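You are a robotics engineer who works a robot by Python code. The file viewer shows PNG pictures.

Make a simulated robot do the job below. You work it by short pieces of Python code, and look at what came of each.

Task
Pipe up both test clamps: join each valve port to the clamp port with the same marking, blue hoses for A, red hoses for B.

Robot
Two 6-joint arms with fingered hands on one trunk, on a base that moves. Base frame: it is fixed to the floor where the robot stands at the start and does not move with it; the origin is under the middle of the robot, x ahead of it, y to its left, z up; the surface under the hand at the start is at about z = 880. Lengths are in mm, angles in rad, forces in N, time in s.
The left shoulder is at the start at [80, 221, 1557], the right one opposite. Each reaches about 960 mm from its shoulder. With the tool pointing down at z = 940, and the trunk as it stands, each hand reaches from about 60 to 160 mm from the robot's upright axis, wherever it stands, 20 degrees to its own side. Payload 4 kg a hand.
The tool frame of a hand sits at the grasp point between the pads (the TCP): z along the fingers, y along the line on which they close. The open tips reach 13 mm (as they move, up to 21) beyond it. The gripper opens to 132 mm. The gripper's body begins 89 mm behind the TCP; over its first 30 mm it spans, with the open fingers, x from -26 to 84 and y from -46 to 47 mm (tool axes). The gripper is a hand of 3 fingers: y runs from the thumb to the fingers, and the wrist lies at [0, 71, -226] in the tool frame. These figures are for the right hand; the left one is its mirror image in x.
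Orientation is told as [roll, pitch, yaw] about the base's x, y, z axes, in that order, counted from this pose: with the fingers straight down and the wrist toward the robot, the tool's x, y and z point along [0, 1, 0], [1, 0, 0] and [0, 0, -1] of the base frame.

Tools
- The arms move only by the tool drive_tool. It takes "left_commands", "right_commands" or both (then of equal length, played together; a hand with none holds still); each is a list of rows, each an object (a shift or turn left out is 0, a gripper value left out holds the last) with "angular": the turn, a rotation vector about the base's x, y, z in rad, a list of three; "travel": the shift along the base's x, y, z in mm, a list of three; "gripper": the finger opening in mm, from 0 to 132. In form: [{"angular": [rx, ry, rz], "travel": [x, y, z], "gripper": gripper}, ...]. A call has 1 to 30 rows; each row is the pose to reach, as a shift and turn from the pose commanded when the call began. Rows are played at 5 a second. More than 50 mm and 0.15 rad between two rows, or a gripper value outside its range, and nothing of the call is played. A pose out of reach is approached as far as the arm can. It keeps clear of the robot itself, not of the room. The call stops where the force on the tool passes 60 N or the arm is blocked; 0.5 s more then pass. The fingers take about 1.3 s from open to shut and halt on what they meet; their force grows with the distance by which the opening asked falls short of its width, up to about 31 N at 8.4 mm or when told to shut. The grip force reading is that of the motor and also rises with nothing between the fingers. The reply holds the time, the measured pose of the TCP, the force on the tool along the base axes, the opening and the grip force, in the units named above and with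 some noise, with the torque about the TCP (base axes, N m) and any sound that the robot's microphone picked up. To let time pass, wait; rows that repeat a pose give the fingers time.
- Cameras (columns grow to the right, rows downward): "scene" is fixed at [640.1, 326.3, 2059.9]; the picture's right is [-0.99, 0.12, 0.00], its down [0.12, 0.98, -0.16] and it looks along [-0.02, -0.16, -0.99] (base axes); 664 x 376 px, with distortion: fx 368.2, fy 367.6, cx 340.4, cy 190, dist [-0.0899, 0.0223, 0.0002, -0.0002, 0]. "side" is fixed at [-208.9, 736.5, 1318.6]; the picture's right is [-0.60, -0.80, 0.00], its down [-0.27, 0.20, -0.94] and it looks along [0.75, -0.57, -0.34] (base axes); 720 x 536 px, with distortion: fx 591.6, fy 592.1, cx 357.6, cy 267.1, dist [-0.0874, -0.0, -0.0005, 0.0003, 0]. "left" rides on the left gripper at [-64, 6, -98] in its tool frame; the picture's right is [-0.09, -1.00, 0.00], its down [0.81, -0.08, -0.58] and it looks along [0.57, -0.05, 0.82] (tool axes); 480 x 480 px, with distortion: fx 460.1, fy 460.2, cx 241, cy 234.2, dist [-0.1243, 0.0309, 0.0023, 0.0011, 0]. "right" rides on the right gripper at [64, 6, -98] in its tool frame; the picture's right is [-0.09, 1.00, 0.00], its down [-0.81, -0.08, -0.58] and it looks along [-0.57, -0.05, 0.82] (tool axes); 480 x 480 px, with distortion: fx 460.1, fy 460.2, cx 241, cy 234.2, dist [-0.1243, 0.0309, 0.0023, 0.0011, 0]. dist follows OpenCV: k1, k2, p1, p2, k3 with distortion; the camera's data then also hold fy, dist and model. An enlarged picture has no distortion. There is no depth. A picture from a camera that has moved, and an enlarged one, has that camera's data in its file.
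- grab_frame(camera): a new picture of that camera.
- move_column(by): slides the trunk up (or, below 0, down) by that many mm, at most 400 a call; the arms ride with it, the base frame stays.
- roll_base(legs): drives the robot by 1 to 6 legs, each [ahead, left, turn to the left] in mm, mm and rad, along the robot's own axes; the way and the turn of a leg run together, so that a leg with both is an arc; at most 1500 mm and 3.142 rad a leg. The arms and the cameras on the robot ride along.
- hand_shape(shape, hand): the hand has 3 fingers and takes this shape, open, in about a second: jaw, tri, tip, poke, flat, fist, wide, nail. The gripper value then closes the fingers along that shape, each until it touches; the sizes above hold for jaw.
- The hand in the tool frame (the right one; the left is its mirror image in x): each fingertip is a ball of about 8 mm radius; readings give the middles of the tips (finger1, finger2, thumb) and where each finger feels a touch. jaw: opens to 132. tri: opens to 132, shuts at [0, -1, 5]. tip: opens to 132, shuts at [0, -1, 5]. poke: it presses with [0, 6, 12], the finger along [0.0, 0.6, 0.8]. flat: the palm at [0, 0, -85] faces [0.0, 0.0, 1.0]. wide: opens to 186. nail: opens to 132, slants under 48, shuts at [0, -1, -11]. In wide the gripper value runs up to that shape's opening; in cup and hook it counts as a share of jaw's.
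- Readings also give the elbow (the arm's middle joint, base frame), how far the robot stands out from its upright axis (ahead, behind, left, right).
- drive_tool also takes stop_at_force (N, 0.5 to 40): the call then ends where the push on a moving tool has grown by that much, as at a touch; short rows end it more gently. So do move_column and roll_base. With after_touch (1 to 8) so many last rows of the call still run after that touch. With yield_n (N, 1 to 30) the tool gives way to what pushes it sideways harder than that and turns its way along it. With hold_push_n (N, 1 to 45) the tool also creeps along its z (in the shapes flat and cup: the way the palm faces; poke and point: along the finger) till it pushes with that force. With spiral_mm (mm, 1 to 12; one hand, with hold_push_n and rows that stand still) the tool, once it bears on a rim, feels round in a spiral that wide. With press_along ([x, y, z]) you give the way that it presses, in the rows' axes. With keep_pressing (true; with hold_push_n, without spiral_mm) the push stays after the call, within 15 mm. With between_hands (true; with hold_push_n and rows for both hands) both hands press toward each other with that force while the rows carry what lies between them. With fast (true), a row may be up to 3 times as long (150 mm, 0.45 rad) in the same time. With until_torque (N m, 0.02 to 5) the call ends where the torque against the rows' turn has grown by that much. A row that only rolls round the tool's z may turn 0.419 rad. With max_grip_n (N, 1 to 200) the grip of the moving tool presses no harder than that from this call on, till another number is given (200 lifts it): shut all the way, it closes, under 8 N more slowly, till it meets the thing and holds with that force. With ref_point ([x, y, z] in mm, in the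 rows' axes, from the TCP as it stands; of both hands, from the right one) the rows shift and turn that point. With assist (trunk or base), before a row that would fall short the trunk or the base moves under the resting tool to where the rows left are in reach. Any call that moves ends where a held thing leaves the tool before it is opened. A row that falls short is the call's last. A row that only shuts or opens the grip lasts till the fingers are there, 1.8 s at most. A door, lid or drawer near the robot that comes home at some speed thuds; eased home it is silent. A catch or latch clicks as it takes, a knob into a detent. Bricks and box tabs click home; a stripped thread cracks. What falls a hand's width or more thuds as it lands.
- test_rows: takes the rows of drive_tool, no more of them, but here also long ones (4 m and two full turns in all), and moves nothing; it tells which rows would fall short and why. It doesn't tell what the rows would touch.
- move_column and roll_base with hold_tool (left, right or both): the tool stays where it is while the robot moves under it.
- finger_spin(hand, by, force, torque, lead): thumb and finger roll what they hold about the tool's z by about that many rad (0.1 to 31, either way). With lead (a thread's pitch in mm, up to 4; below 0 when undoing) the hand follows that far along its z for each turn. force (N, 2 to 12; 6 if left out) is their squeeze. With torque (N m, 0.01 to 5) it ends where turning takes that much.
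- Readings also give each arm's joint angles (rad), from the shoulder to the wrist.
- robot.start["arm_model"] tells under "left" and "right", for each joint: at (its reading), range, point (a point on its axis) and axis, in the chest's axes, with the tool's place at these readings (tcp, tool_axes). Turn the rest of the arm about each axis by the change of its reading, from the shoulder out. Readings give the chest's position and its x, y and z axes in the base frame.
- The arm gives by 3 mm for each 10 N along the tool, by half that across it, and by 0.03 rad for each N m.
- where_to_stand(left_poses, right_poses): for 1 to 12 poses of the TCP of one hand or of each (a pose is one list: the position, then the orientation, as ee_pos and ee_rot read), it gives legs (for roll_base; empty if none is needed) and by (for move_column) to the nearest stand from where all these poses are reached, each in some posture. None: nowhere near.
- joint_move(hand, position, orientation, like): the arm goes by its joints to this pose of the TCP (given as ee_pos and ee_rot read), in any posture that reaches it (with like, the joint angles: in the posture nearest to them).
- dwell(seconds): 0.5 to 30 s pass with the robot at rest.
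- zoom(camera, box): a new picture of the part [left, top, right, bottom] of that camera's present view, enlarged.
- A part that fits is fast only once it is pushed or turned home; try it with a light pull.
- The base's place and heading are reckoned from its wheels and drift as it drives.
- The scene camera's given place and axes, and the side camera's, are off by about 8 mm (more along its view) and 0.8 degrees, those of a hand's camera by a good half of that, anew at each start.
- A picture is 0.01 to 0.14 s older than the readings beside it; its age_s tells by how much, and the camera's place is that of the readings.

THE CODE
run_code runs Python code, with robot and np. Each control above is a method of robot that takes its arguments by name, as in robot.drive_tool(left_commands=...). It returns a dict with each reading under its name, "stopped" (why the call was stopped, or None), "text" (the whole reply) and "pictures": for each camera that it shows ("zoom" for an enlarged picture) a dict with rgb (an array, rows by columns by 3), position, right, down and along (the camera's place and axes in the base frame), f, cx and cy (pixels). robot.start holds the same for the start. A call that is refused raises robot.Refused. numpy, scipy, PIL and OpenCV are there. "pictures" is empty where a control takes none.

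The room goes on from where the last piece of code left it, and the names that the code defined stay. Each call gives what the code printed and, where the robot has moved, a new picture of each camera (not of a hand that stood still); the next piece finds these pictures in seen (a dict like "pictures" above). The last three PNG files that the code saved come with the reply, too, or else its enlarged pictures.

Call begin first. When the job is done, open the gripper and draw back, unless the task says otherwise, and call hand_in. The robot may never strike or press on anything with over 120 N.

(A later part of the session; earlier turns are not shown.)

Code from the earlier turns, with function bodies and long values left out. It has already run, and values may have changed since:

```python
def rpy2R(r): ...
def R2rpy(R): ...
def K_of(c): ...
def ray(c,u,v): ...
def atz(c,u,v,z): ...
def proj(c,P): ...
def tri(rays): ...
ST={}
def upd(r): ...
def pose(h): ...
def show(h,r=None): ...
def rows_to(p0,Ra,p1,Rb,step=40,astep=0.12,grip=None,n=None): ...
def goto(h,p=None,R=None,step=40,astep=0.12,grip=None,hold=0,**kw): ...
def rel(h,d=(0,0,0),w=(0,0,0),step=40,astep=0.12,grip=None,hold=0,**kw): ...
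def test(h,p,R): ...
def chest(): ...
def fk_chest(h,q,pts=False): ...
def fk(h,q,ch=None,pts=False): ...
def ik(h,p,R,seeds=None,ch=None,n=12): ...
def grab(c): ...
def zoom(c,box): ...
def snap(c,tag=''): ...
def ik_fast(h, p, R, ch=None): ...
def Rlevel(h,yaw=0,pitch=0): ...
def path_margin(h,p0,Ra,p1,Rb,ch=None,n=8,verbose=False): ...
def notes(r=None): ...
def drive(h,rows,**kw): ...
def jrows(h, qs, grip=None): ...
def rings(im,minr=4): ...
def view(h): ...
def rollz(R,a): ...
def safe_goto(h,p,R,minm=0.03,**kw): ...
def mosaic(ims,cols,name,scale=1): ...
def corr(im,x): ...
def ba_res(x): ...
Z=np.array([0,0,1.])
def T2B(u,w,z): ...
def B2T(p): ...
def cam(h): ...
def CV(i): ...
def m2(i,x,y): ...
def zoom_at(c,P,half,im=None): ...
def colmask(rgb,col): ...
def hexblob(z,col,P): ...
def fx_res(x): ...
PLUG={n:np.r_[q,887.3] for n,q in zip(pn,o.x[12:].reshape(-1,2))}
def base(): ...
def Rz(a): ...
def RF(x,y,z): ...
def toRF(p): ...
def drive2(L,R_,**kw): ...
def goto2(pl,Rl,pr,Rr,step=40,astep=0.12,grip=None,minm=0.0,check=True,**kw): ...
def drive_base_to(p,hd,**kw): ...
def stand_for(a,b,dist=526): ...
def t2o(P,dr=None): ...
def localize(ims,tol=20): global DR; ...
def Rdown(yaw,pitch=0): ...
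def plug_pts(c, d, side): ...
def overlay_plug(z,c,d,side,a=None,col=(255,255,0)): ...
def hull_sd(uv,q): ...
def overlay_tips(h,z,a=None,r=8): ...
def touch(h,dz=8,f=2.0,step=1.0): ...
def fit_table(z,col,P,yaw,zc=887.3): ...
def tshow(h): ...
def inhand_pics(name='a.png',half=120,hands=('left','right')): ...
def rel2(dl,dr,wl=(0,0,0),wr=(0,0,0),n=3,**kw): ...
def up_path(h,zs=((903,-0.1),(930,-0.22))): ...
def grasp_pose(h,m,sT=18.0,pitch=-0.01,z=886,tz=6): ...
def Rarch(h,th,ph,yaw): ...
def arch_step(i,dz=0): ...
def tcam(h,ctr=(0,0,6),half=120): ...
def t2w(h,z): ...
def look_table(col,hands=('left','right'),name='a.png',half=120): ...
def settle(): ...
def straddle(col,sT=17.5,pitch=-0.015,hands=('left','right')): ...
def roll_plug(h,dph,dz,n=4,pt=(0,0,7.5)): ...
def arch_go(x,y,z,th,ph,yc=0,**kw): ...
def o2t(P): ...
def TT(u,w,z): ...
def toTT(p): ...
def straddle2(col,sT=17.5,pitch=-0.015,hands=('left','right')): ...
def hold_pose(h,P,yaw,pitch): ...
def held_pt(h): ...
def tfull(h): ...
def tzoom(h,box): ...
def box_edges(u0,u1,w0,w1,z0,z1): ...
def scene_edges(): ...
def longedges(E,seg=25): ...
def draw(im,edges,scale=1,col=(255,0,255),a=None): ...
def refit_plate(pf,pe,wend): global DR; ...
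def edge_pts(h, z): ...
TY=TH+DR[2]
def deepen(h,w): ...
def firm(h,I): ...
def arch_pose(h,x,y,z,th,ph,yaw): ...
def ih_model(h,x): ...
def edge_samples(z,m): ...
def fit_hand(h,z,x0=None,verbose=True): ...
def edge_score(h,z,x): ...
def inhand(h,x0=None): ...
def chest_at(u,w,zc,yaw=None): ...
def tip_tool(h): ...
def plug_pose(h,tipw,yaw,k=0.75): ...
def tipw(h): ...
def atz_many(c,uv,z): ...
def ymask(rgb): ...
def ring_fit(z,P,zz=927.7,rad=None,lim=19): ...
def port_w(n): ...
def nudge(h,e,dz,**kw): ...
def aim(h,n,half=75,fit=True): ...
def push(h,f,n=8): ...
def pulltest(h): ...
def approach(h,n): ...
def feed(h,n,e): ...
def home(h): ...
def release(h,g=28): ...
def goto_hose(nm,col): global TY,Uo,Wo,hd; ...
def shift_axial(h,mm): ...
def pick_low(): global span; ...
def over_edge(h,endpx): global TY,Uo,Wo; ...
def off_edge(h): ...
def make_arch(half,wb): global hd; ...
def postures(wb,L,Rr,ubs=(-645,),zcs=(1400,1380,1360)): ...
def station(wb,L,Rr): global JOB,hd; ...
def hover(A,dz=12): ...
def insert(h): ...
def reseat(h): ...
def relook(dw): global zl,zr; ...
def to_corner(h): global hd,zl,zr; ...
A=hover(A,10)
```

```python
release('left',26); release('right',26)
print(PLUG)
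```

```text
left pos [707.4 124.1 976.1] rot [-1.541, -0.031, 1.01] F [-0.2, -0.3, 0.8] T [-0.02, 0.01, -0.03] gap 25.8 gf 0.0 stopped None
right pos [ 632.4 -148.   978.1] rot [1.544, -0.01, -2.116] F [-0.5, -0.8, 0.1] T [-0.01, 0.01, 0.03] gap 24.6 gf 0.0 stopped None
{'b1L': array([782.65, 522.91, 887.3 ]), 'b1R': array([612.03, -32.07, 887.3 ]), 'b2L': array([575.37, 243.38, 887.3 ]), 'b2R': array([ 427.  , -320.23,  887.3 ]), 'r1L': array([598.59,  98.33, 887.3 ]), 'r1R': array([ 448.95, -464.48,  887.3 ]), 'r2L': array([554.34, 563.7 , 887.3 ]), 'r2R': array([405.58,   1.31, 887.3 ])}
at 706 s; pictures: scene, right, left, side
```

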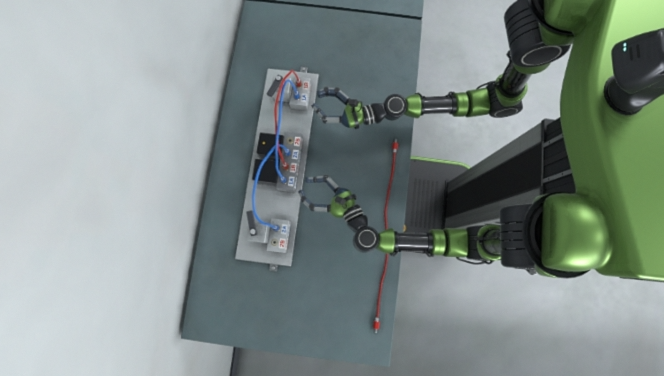

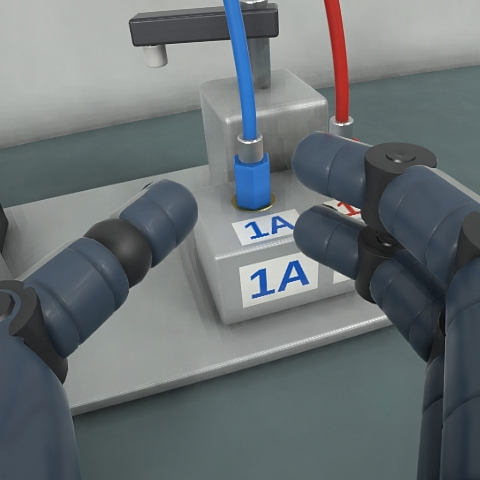

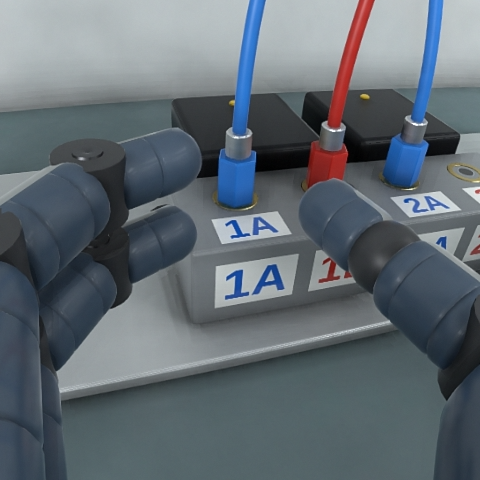

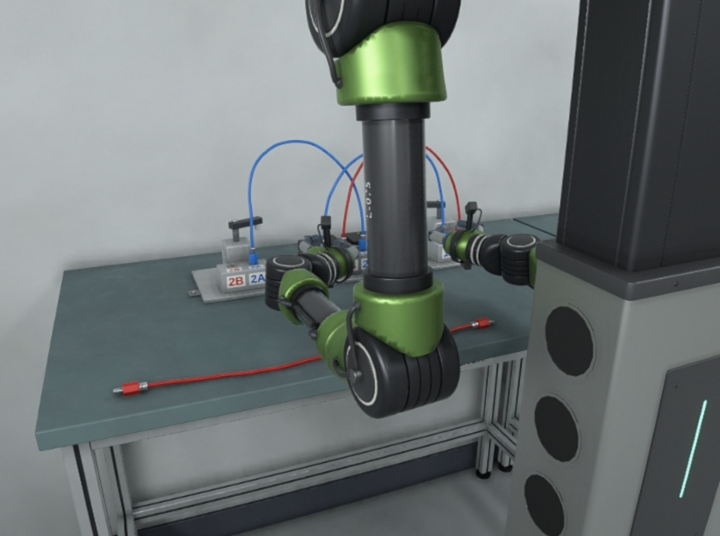

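```python
drive_base_to(TT(-740,-20,0),base()[1]); r=upd(robot.move_column(by=200)); print(r['stopped'],ST['chest position'])
goto_hose('r2','r')
```

```text
base [47.1, 185.9, -0.258] None
None [46.3, 186.2, 1580.2]
base [-26.0, 427.5, -0.268] None
no rings
[521.48 286.88 887.3 ] [ 524.16 -294.85  887.3 ]
left [552.82 565.35   1.31   0.42] 0.44 in tool [  4.78 -10.23  41.57] [ 1.   -0.01  0.  ]
right [403.53   8.91  -1.83   0.97] 0.39 in tool [  0.32 -11.52  41.96] [-1.  0. -0.]
[521.66 286.2  887.3 ] [-343.73  476.63  887.3 ]
[ 525.04 -289.9   887.3 ] [-343.52  -99.48  887.3 ]
at 723 s; pictures: scene, right, left, side, a.png
```

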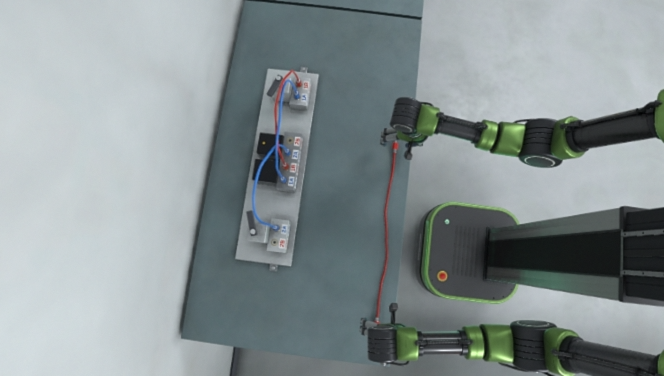

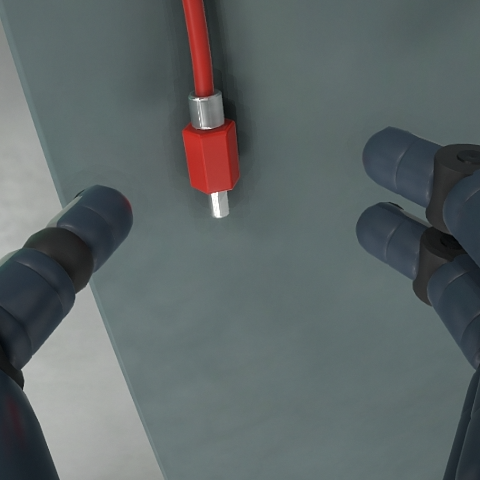

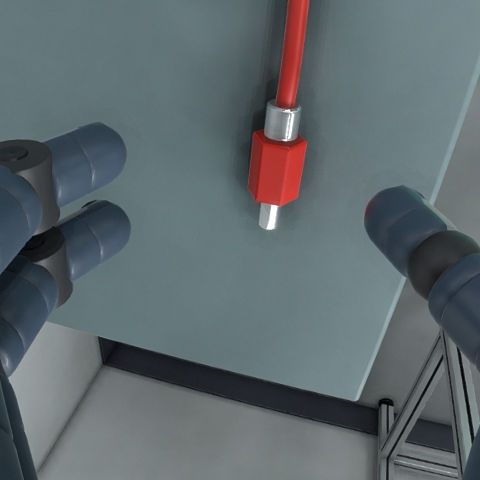

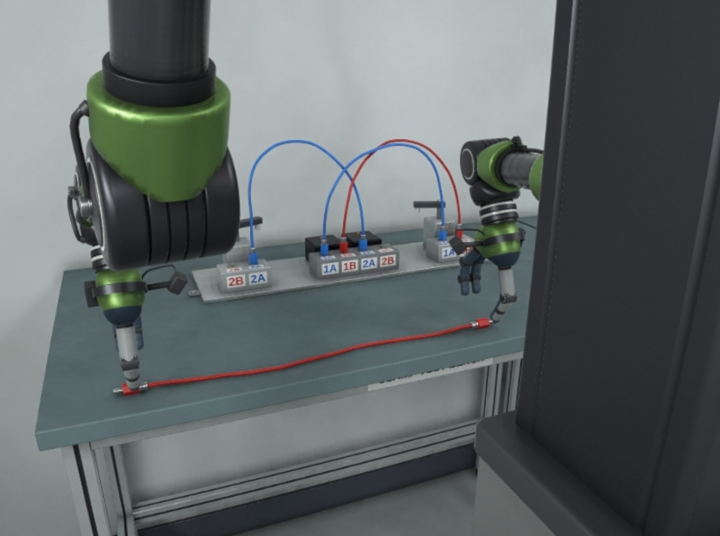

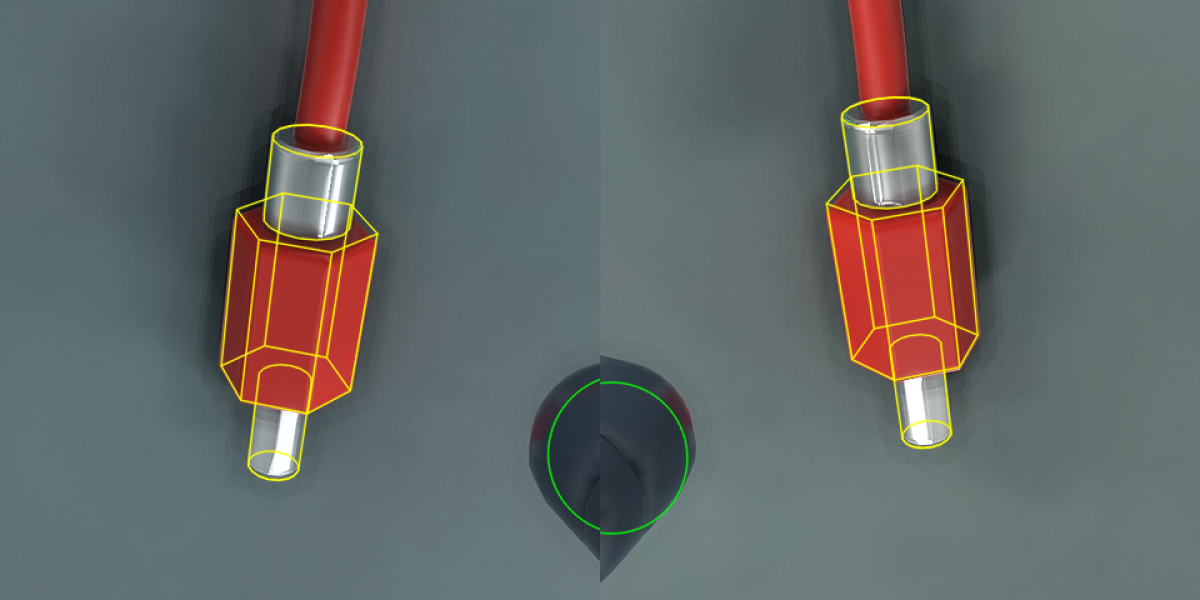

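```python
straddle('r',sT=17.8)
```

```text
left [553.85 564.66   1.31  -0.01] 0.42 in tool [ 4.51 -1.09 13.39] [1. 0. 0.]
right [401.78   9.18  -1.83   0.68] 0.36 in tool [-5.85 -3.98 12.36] [-1.    0.01 -0.  ]
  > stopped in row 8 (left hand): the force on the tool changed by as much as was asked; the commanded pose now lies on the row's line, as far along as the tool got
STOPPED stopped in row 8 (left hand): the force on the tool changed by as much as was asked; the commanded pose now lies on the row's line, as far along as the tool got
left pos [552.1 557.6 895.4] rot [-0.001, -0.013, -0.262] F [0.2, 0.4, 1.2] T [0.02, 0.02, -0.02] gap 33.9 gf 0.1 stopped None
  > stopped in row 7 (right hand): the force on the tool changed by as much as was asked; the commanded pose now lies on the row's line, as far along as the tool got
STOPPED stopped in row 7 (right hand): the force on the tool changed by as much as was asked; the commanded pose now lies on the row's line, as far along as the tool got
right pos [404.3  15.  894.8] rot [-0.001, -0.017, -0.255] F [0.4, -0.6, 1.1] T [0.03, 0.01, -0.03] gap 33.2 gf 0.1 stopped None
left [553.23 565.3    1.31   0.2 ] 0.42 in tool [ 7.61 -1.08  8.18] [ 1.  0. -0.]
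right [402.95   9.72  -1.83   0.29] 0.4 in tool [-5.44 -0.1   7.5 ] [-1. -0.  0.]
at 733 s; pictures: scene, right, left, side, a.png
```

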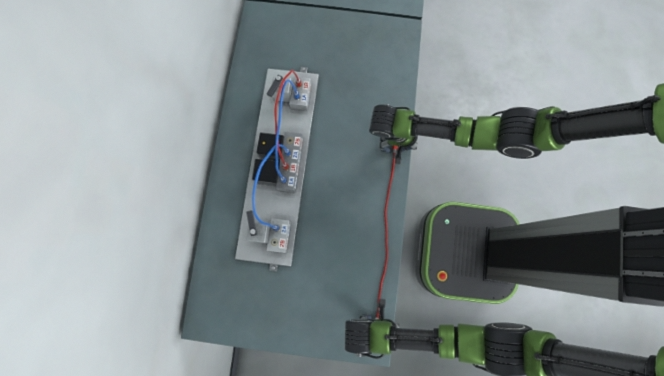

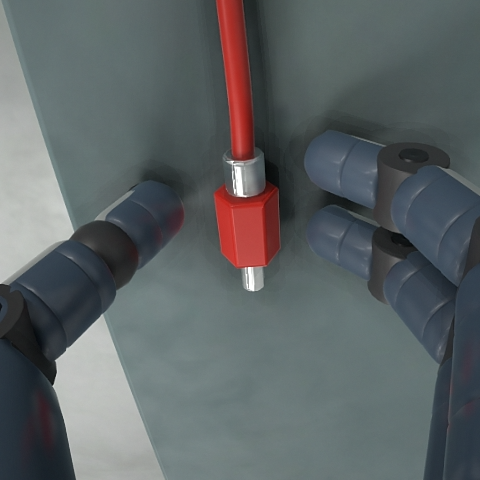

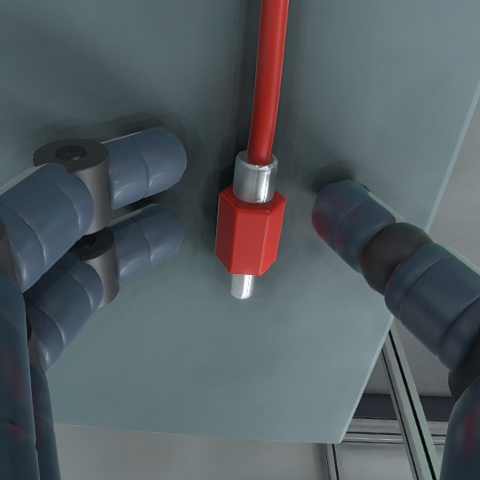

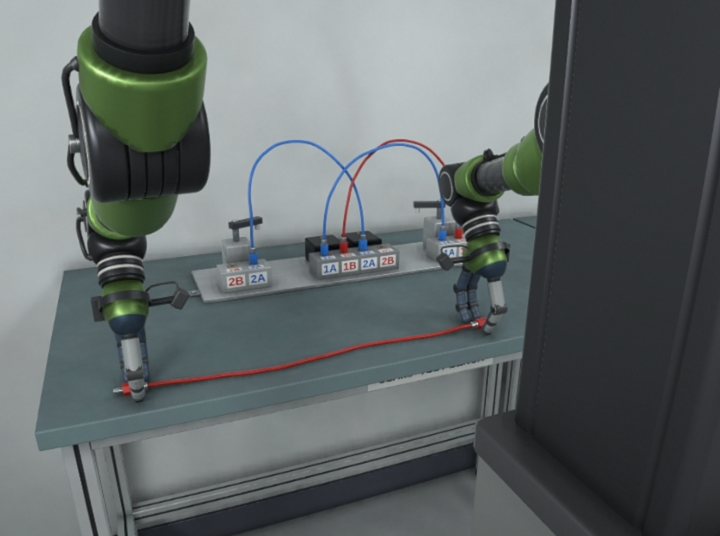

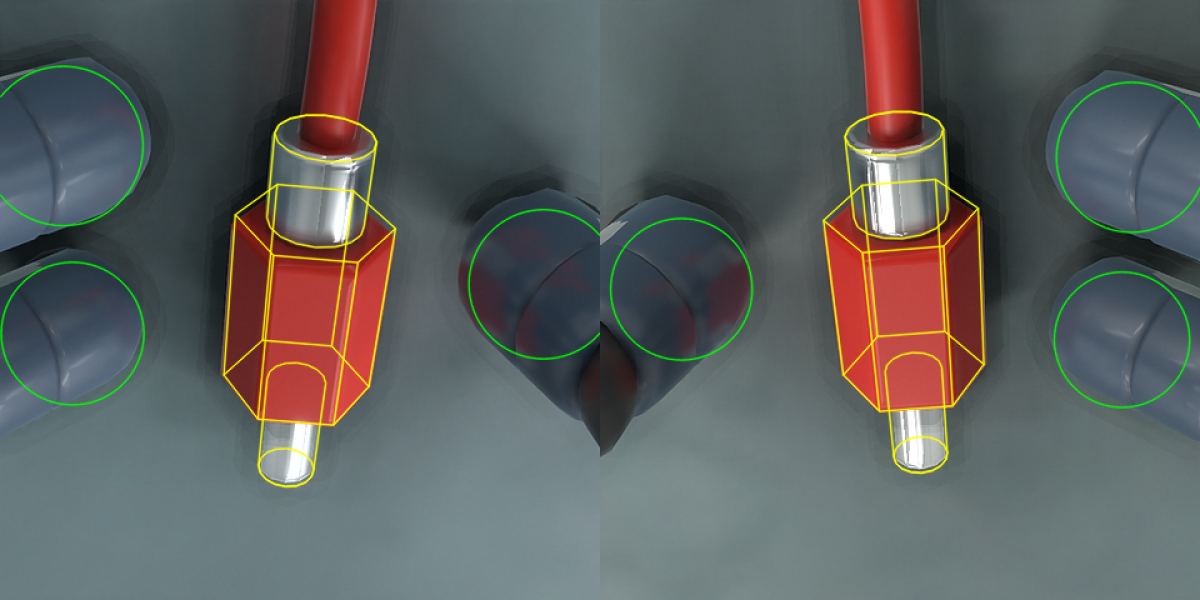

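```python
shift_axial('right',1.3); look_table('r')
```

```text
> stopped in row 6 (right hand): the force on the tool changed by as much as was asked; the commanded pose now lies on the row's line, as far along as the tool got
STOPPED stopped in row 6 (right hand): the force on the tool changed by as much as was asked; the commanded pose now lies on the row's line, as far along as the tool got
left [553.25 565.4    1.31   0.29] 0.41 in tool [ 7.71 -1.09  8.19] [1. 0. 0.]
right [401.72   8.78  -1.83   0.84] 0.36 in tool [-8.26 -0.12  8.52] [-1. -0.  0.]
at 737 s; pictures: scene, side, a.png
```

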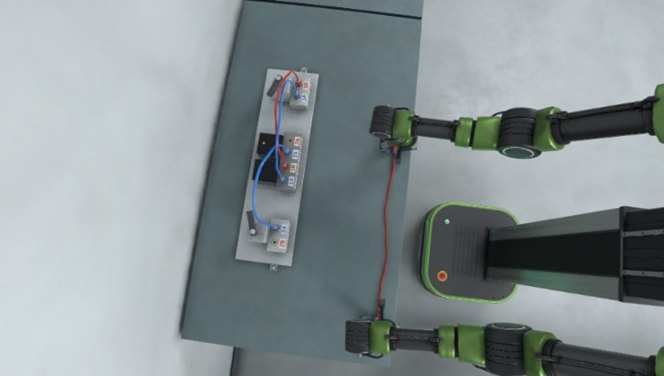

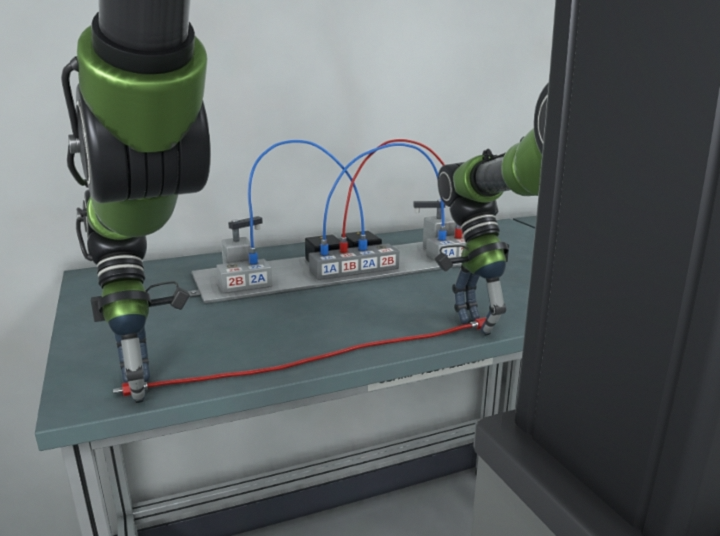

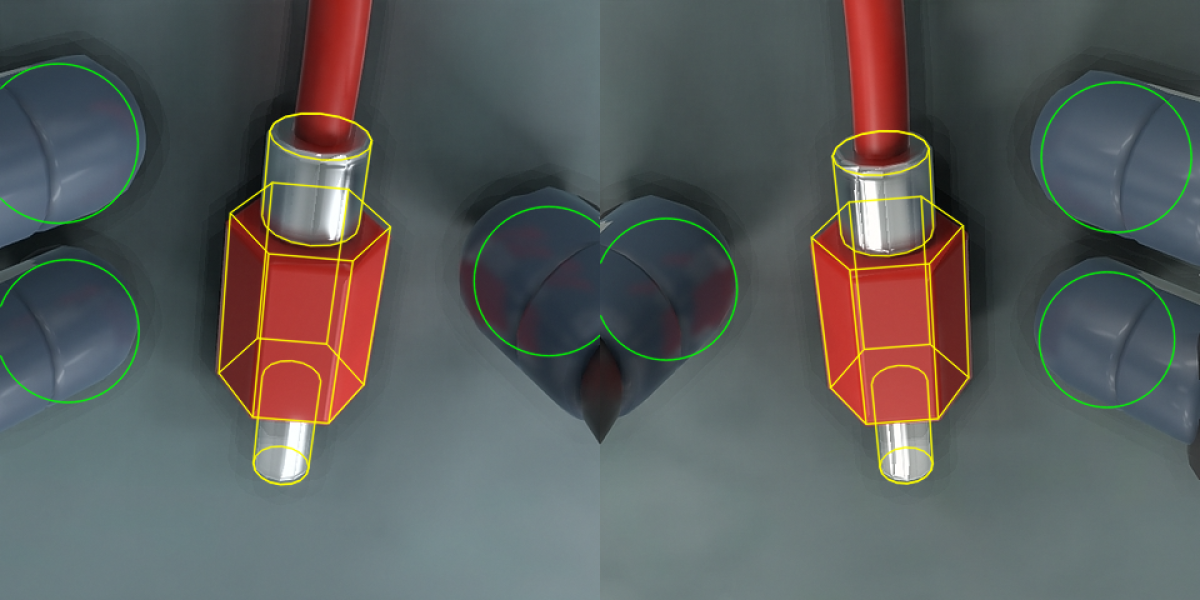

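```python
if pick_low(): to_corner('left')
```

```text
left gap 9.9 gf 4.6 F [-1.2, 0.5, 2.7] tips [[-11.7, 12.7, 5.2], [11.6, 14.6, 5.7], [0.6, -13.5, 3.6]] ['left_touch: [[-11.6, 7.1, 7.0], [10.7, 8.2, 7.6], [-0.4, -7.8, 6.4]]']
right gap 11.9 gf 5.1 F [0.2, 1.6, 2.7] tips [[11.6, 12.2, 5.1], [-11.9, 15.3, 5.2], [-0.3, -14.8, 3.5]] ['right_touch: [[12.3, 5.9, 7.0], [-10.9, 9.0, 7.2], [-0.2, -9.6, 7.7]]']
left gap 9.2 gf 4.9 F [0.9, 0.6, -0.2] tips [[-11.7, 12.7, 5.2], [11.6, 14.6, 5.7], [0.6, -13.5, 3.6]] ['left_touch: [[-12.7, 6.8, 6.9], [11.9, 9.8, 8.0], [0.1, -7.9, 8.0]]']
right gap 11.8 gf 3.9 F [0.0, 0.4, -0.4] tips [[11.6, 12.2, 5.1], [-11.9, 15.3, 5.2], [-0.3, -14.8, 3.5]] ['right_touch: [[11.5, 5.9, 7.1], [-11.2, 9.0, 8.2], [-0.5, -9.1, 7.1]]']
span 557.2856768201568
base [161.0, 219.9, -0.272] None
left gap 9.8 gf 4.6 F [-0.3, 0.6, 0.1] tips [[-11.7, 12.7, 5.2], [12.3, 14.9, 5.2], [0.6, -13.5, 3.6]] ['left_touch: [[-11.6, 6.6, 7.6], [11.2, 9.0, 7.3], [0.1, -8.4, 7.4]]']
right gap 11.6 gf 4.9 F [0.0, 0.2, -0.4] tips [[12.4, 11.9, 6.4], [-11.9, 15.3, 5.2], [-0.3, -14.8, 3.5]] ['right_touch: [[12.5, 6.1, 7.2], [-10.9, 9.3, 8.2], [-0.4, -8.5, 7.5]]']
[-114.13  314.39  898.18] [-118.46 -242.13  899.48] [-632.59   41.32    0.  ]
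at 752 s; pictures: scene, right, left, side, a.png
```

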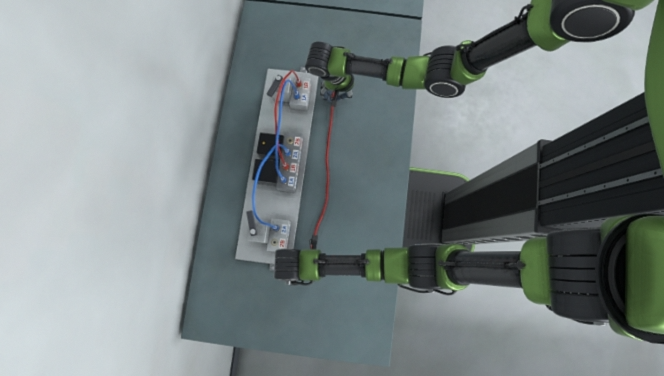

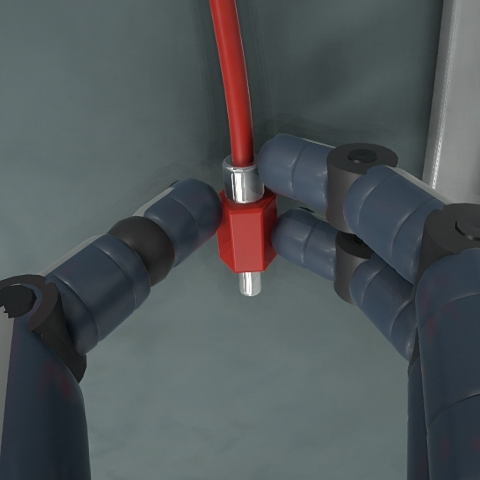

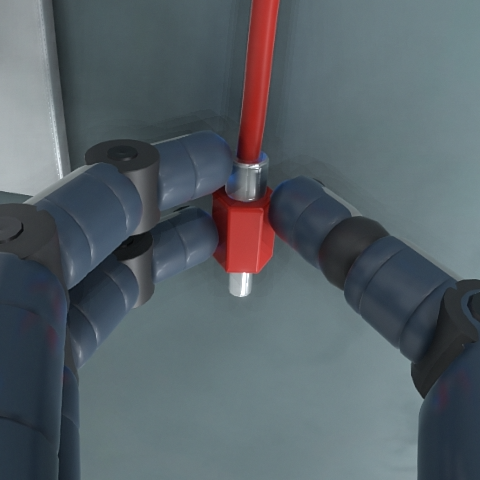

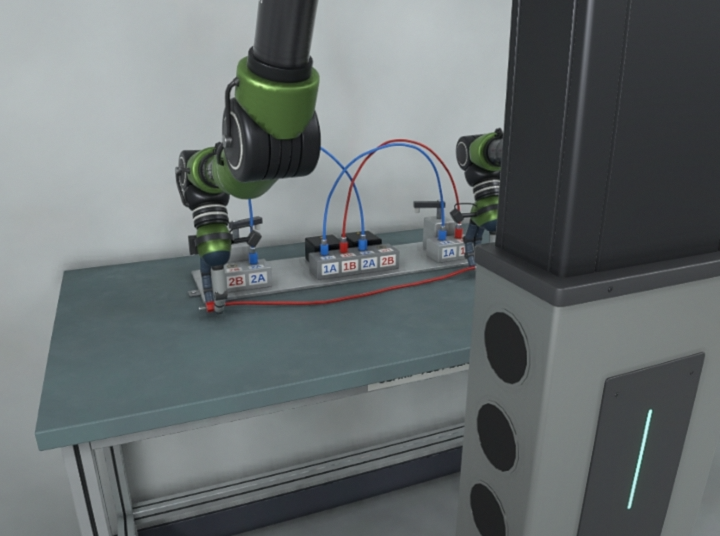

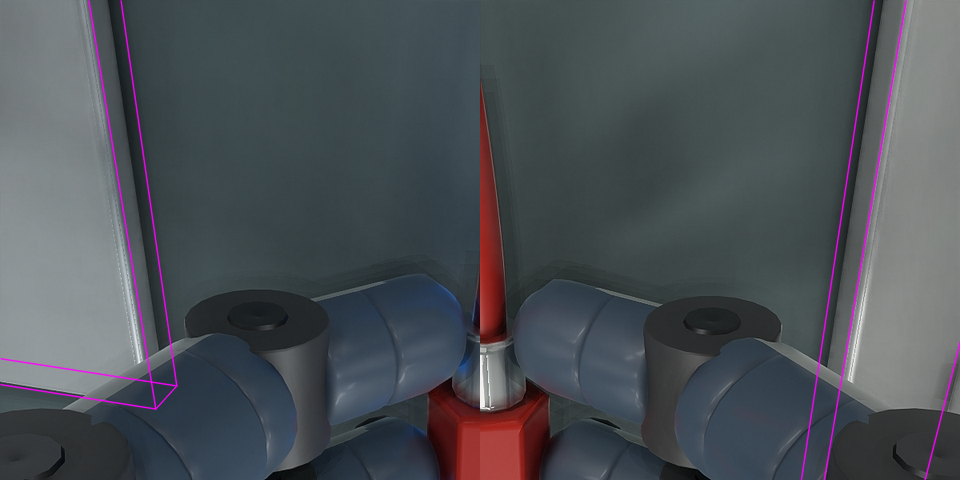

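```python
over_edge('left',[(0,384),(76,397)])
```

```text
14 14 [-53.87 288.94 880.  ] [ -54.41 -216.07  880.  ]
DR [-2.37  0.91 -0.01] [ 0.02 -0.02 -0.1   0.1  -0.1 ]
left gap 9.8 gf 5.4 F [0.0, -0.2, 0.2] tips [[-11.7, 12.7, 5.2], [12.3, 14.9, 5.2], [0.6, -13.5, 3.6]] ['left_touch: [[-11.2, 6.0, 7.1], [10.5, 9.2, 7.2], [0.0, -8.4, 8.4]]']
right gap 9.2 gf 5.1 F [0.6, -0.7, -1.2] tips [[11.4, 11.6, 5.6], [-12.2, 13.6, 4.5], [-0.6, -14.7, 5.5]] ['right_touch: [[11.9, 5.8, 8.1], [-10.9, 9.6, 8.0], [0.1, -9.0, 8.0]]']
[-50.91 321.1  903.14] [-113.63 -230.84  898.41]
at 756 s; pictures: scene, right, left, side, a.png
```

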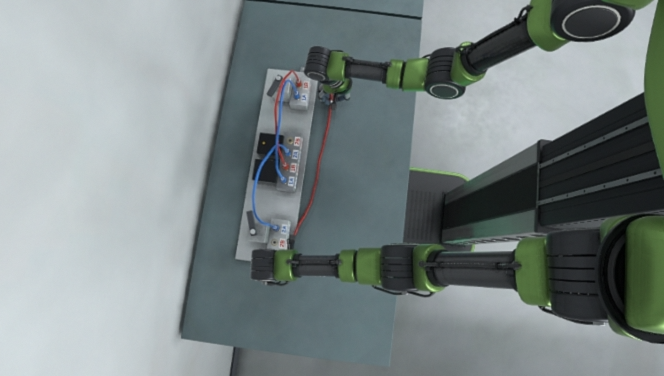

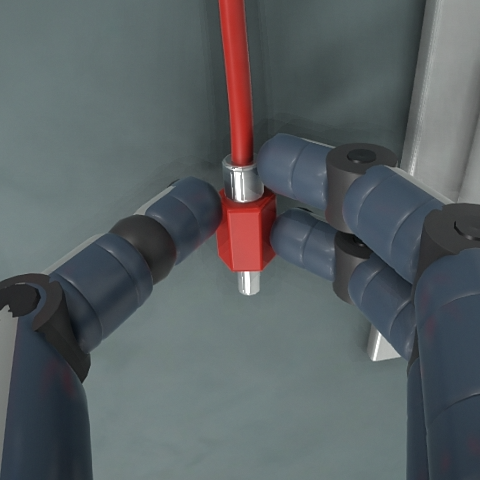

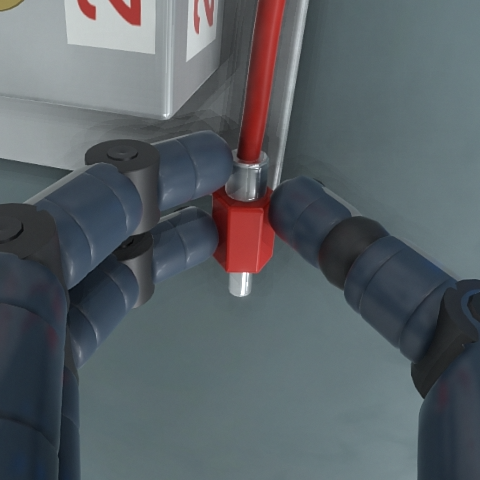

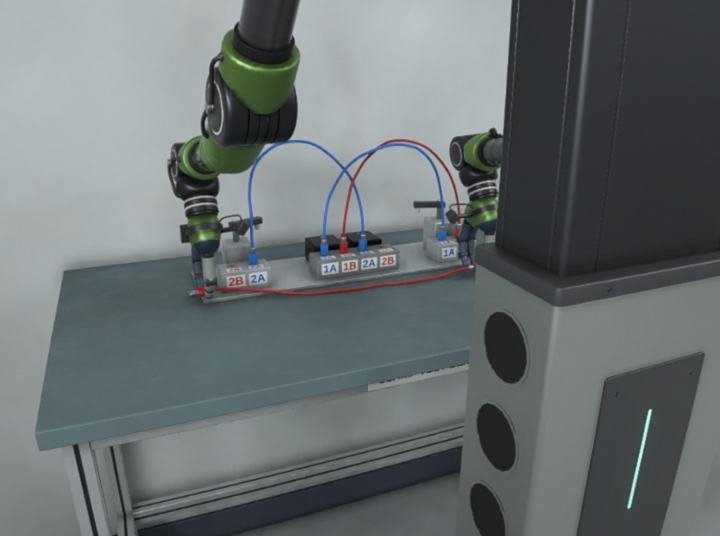

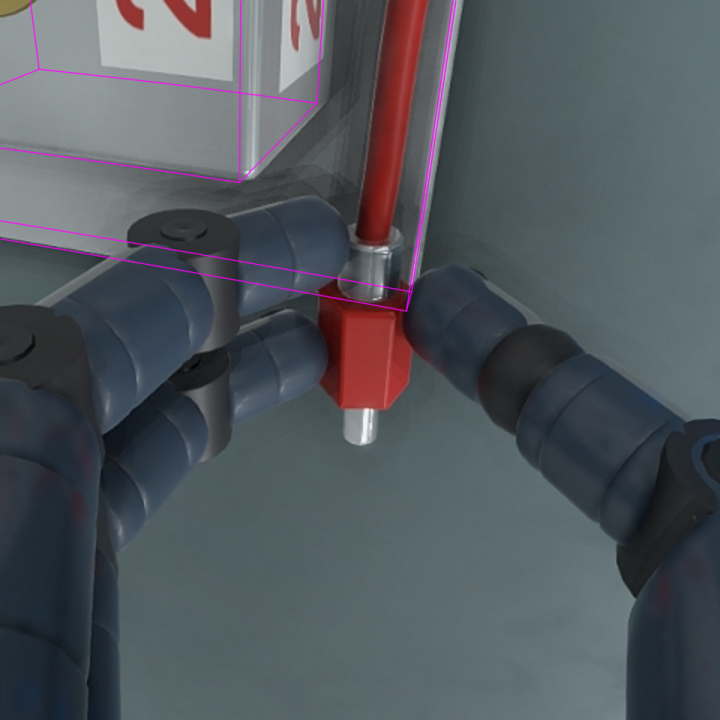

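```python
def deepen(h,w,u=-50.3):
    I=[]
    goto(h,*hold_pose(h,TT(u,w,900),TY,-0.19),step=2); settle()
    e=TT(u,w,900)-held_pt(h)
    rel(h,(e[0],e[1],-8),step=1,stop_at_force=2); settle(); show(h); tshow(h); print(toTT(held_pt(h))); I.append(tcam(h)['rgb'])
    drive(h,[{'gripper':0}]*1,max_grip_n=3)
    for k in range(7):
        r=rel(h,-Z*1.5,step=0.75,stop_at_force=10); settle(); print(ST[h+'_ee_pos'][2],end=' '); tshow(h)
        if ST[h+'_contact_force'][2]>12.5 or ST[h+'_ee_pos'][2]<900.3: break
    I.append(tcam(h)['rgb']); return I
I=deepen('left',320,-52.0); mosaic(I,2,'a.png')
```

```text
> stopped in row 7 (left hand): the force on the tool changed by as much as was asked; the commanded pose now lies on the row's line, as far along as the tool got
STOPPED stopped in row 7 (left hand): the force on the tool changed by as much as was asked; the commanded pose now lies on the row's line, as far along as the tool got
left pos [796.5 338.3 905. ] rot [0.001, -0.187, -0.266] F [-0.1, 0.8, 1.1] T [0.0, 0.0, 0.02] gap 9.8 gf 5.5 stopped None
left gap 9.8 gf 5.5 F [-0.1, 0.8, 1.1] tips [[-11.7, 12.7, 5.2], [12.3, 14.9, 5.2], [0.6, -13.5, 3.6]] ['left_touch: [[-12.8, 6.7, 6.3], [11.0, 9.2, 7.4], [0.7, -7.9, 8.5]]']
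[-50.24 320.49 897.63]
903.6 left gap 10.0 gf 3.3 F [0.0, -0.5, 4.1] tips [[-11.7, 12.7, 5.2], [12.1, 15.1, 5.6], [-0.3, -14.1, 4.8]] ['left_touch: [[-12.4, 6.6, 6.3], [11.3, 9.1, 8.1], [0.8, -8.3, 8.5]]']
903.1 left gap 9.9 gf 2.9 F [-1.0, 0.3, 6.2] tips [[-11.7, 12.7, 5.2], [12.1, 15.1, 5.6], [-0.1, -14.2, 3.3]] ['left_touch: [[-11.4, 7.3, 6.1], [11.5, 9.4, 6.9], [-0.2, -8.2, 8.1]]']
903.7 left gap 10.3 gf 2.9 F [0.2, -0.2, 7.4] tips [[-11.7, 12.7, 5.2], [11.9, 16.7, 5.5], [-0.1, -14.2, 3.3]] ['left_touch: [[-11.9, 6.8, 6.5], [11.1, 9.8, 8.6], [0.5, -8.4, 7.4]]']
901.0 left gap 10.3 gf 2.8 F [-0.6, 0.8, 6.6] tips [[-12.5, 14.0, 4.9], [11.9, 16.7, 5.5], [-0.1, -14.2, 3.3]] ['left_touch: [[-12.5, 6.9, 6.3], [10.4, 10.6, 7.9], [0.3, -7.6, 4.2]]']
897.7 left gap 10.5 gf 2.7 F [0.9, -0.2, 8.6] tips [[-11.8, 12.5, 5.0], [11.9, 16.7, 5.5], [-0.1, -14.2, 3.3]] ['left_touch: [[-12.8, 7.7, 6.2], [11.3, 9.5, 6.8], [-0.6, -6.7, 3.2]]']
at 767 s; pictures: scene, left, side, a.png
```

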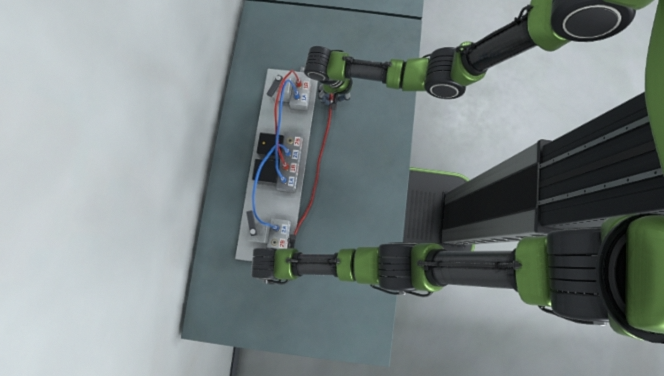

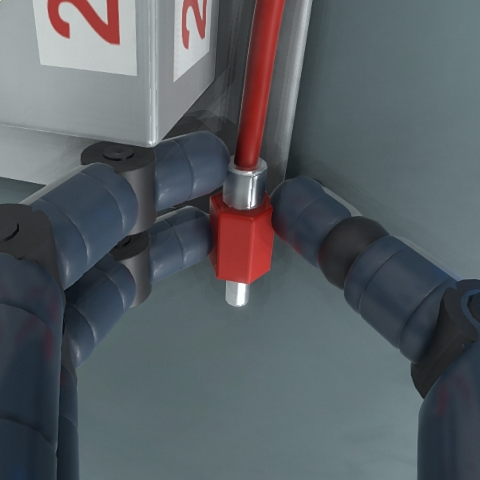

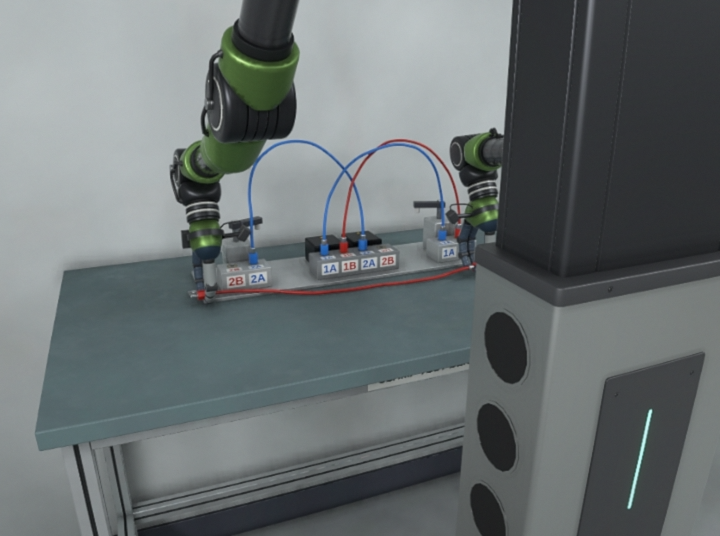

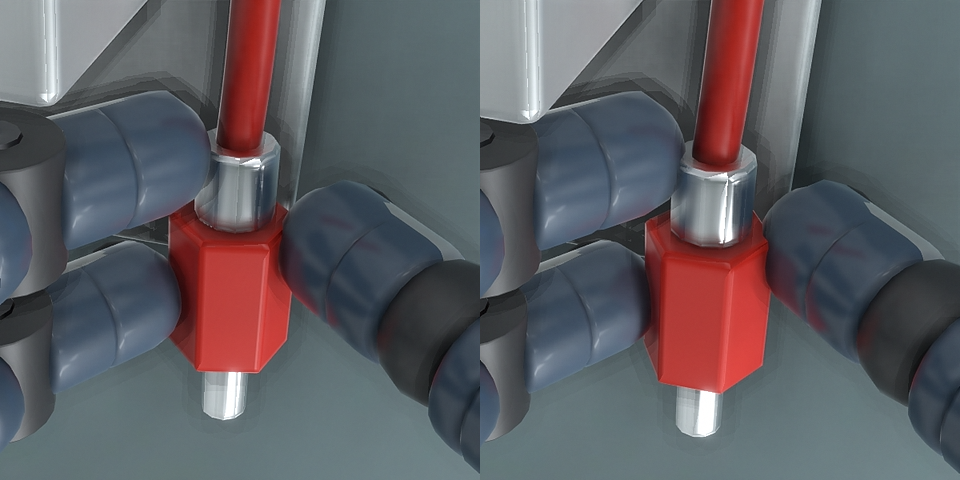

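```python
firm('left',I)
```

```text
left gap 10.9 gf 30.4 F [0.1, 0.6, 2.9] tips [[-11.2, 13.8, 4.8], [11.9, 16.7, 5.5], [0.0, -9.5, 2.1]] ['left_touch: [[-11.3, 8.9, 4.6], [10.5, 11.0, 7.1], [0.7, -4.5, 2.7]]']
left pos [796.6 339.2 908.2] rot [0.005, -0.189, -0.269] F [-0.3, -0.2, 0.6] T [0.02, 0.02, -0.01] gap 10.9 gf 31.0 stopped None
left gap 10.9 gf 31.0 F [-0.3, -0.2, 0.6] tips [[-11.2, 13.8, 4.8], [11.9, 16.7, 5.5], [0.0, -9.5, 2.1]] ['left_touch: [[-12.1, 8.5, 4.5], [11.0, 11.3, 6.7], [-0.5, -4.9, 2.1]]']
at 772 s; pictures: scene, left, side, a.png
```

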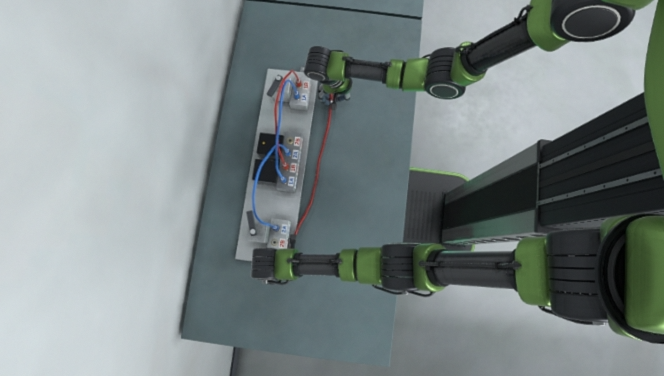

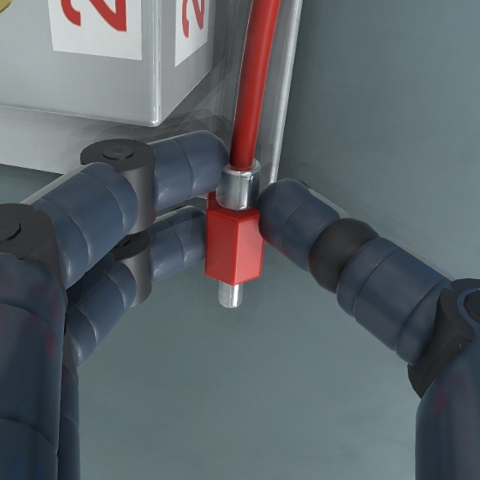

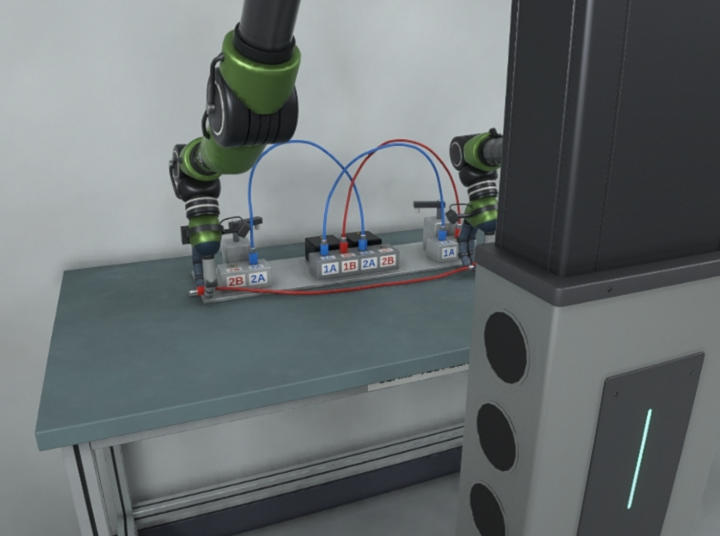

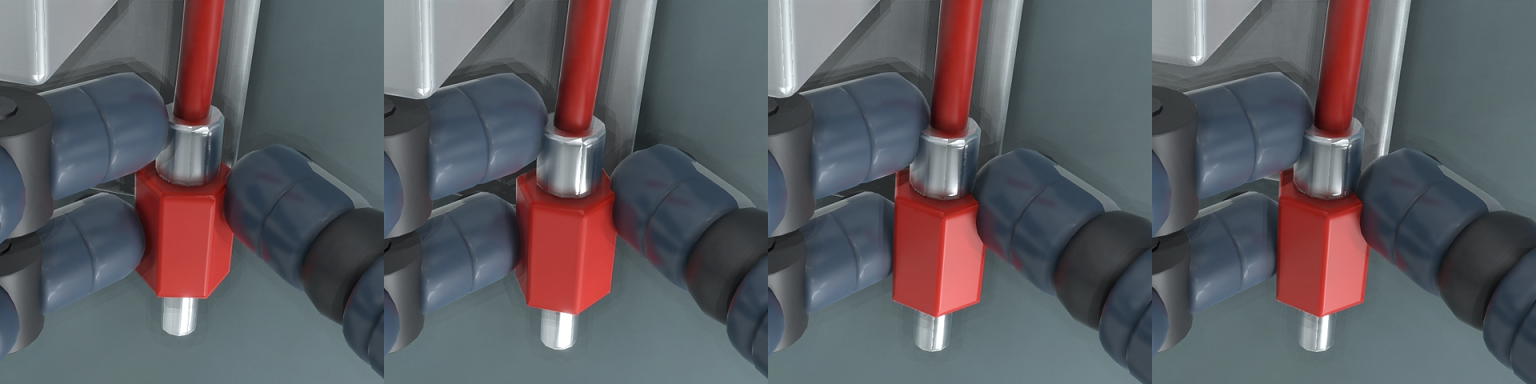

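```python
off_edge('left'); to_corner('right')
```

```text
left gap 10.6 gf 30.8 F [0.0, -0.8, 0.4] tips [[-11.2, 13.8, 4.8], [11.9, 16.7, 5.5], [0.0, -9.5, 2.1]] ['left_touch: [[-11.8, 8.8, 4.5], [11.2, 10.8, 5.9], [-0.2, -4.8, 2.2]]']
right gap 9.8 gf 5.2 F [-0.1, 0.6, 0.1] tips [[11.4, 11.6, 5.6], [-11.1, 14.4, 4.9], [0.6, -15.8, 4.5]] ['right_touch: [[11.6, 5.1, 7.2], [-11.4, 9.8, 7.7], [0.5, -9.7, 8.1]]']
base [141.6, 129.8, -0.267] None
left gap 10.6 gf 30.9 F [-0.8, 0.3, 0.6] tips [[-11.2, 13.8, 4.8], [11.9, 16.7, 5.5], [0.0, -9.5, 2.1]] ['left_touch: [[-12.4, 8.9, 4.0], [10.7, 11.0, 6.8], [0.3, -5.3, 1.9]]']
right gap 9.8 gf 4.6 F [-0.2, 0.0, 0.7] tips [[11.4, 11.6, 5.6], [-11.1, 14.4, 4.9], [0.6, -15.8, 4.5]] ['right_touch: [[12.1, 5.3, 7.8], [-11.3, 9.7, 8.0], [0.5, -9.0, 8.1]]']
[-108.94  232.94  903.34] [-108.74 -320.02  898.91] [-629.49  -51.13    0.  ]
at 777 s; pictures: scene, right, left, side, a.png
```

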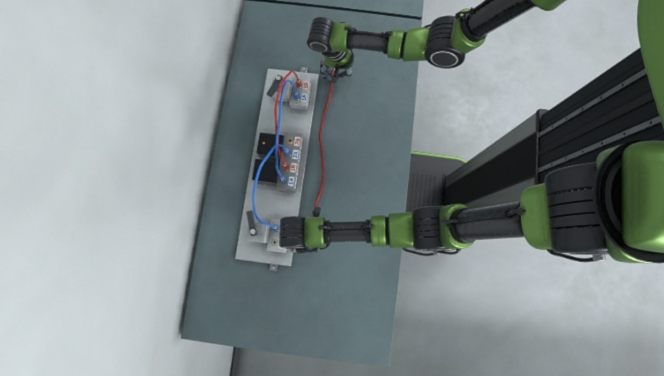

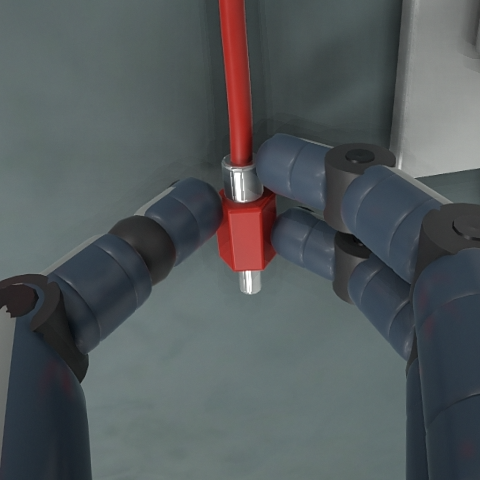

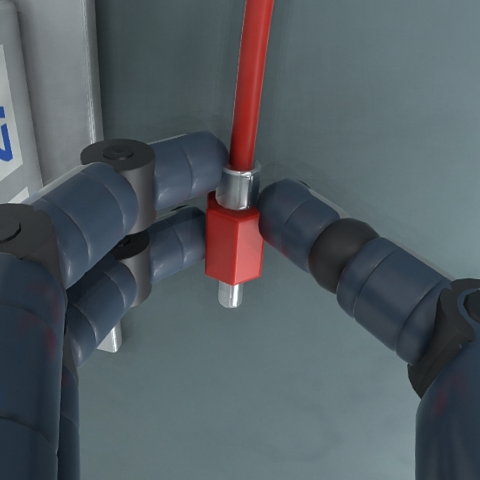

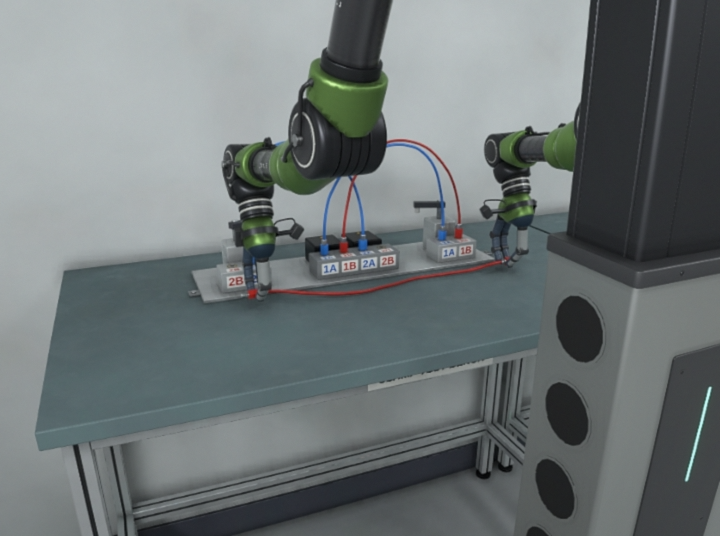

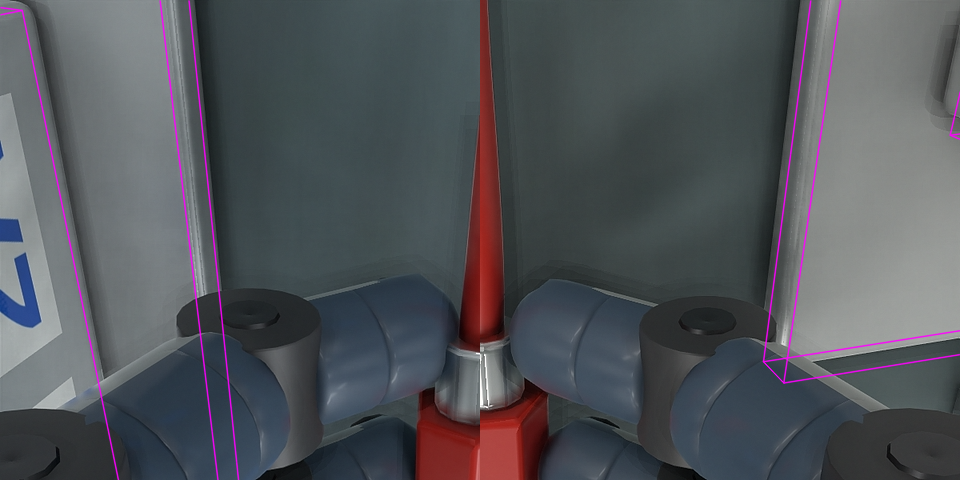

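```python
over_edge('right',[(345,356),(478,338)])
```

```text
14 14 [-56.65 208.21 880.  ] [ -57.37 -291.69  880.  ]
DR [-2.33  4.68 -0.01] [ 0.01 -0.01  0.3  -0.3  -0.14]
left gap 10.6 gf 31.1 F [0.2, -0.1, -0.1] tips [[-11.2, 13.8, 4.8], [11.9, 16.7, 5.5], [0.0, -9.5, 2.1]] ['left_touch: [[-11.4, 8.7, 3.9], [11.4, 10.9, 6.1], [-0.7, -4.6, 1.4]]']
right gap 9.8 gf 5.4 F [-0.4, -0.5, -0.4] tips [[11.4, 11.6, 5.6], [-11.1, 14.4, 4.9], [0.6, -15.8, 4.5]] ['right_touch: [[12.1, 5.0, 6.8], [-11.3, 8.7, 8.0], [-0.2, -9.9, 8.0]]']
[-113.41  231.29  899.81] [ -50.81 -320.12  902.93]
at 781 s; pictures: scene, right, left, side, a.png
```

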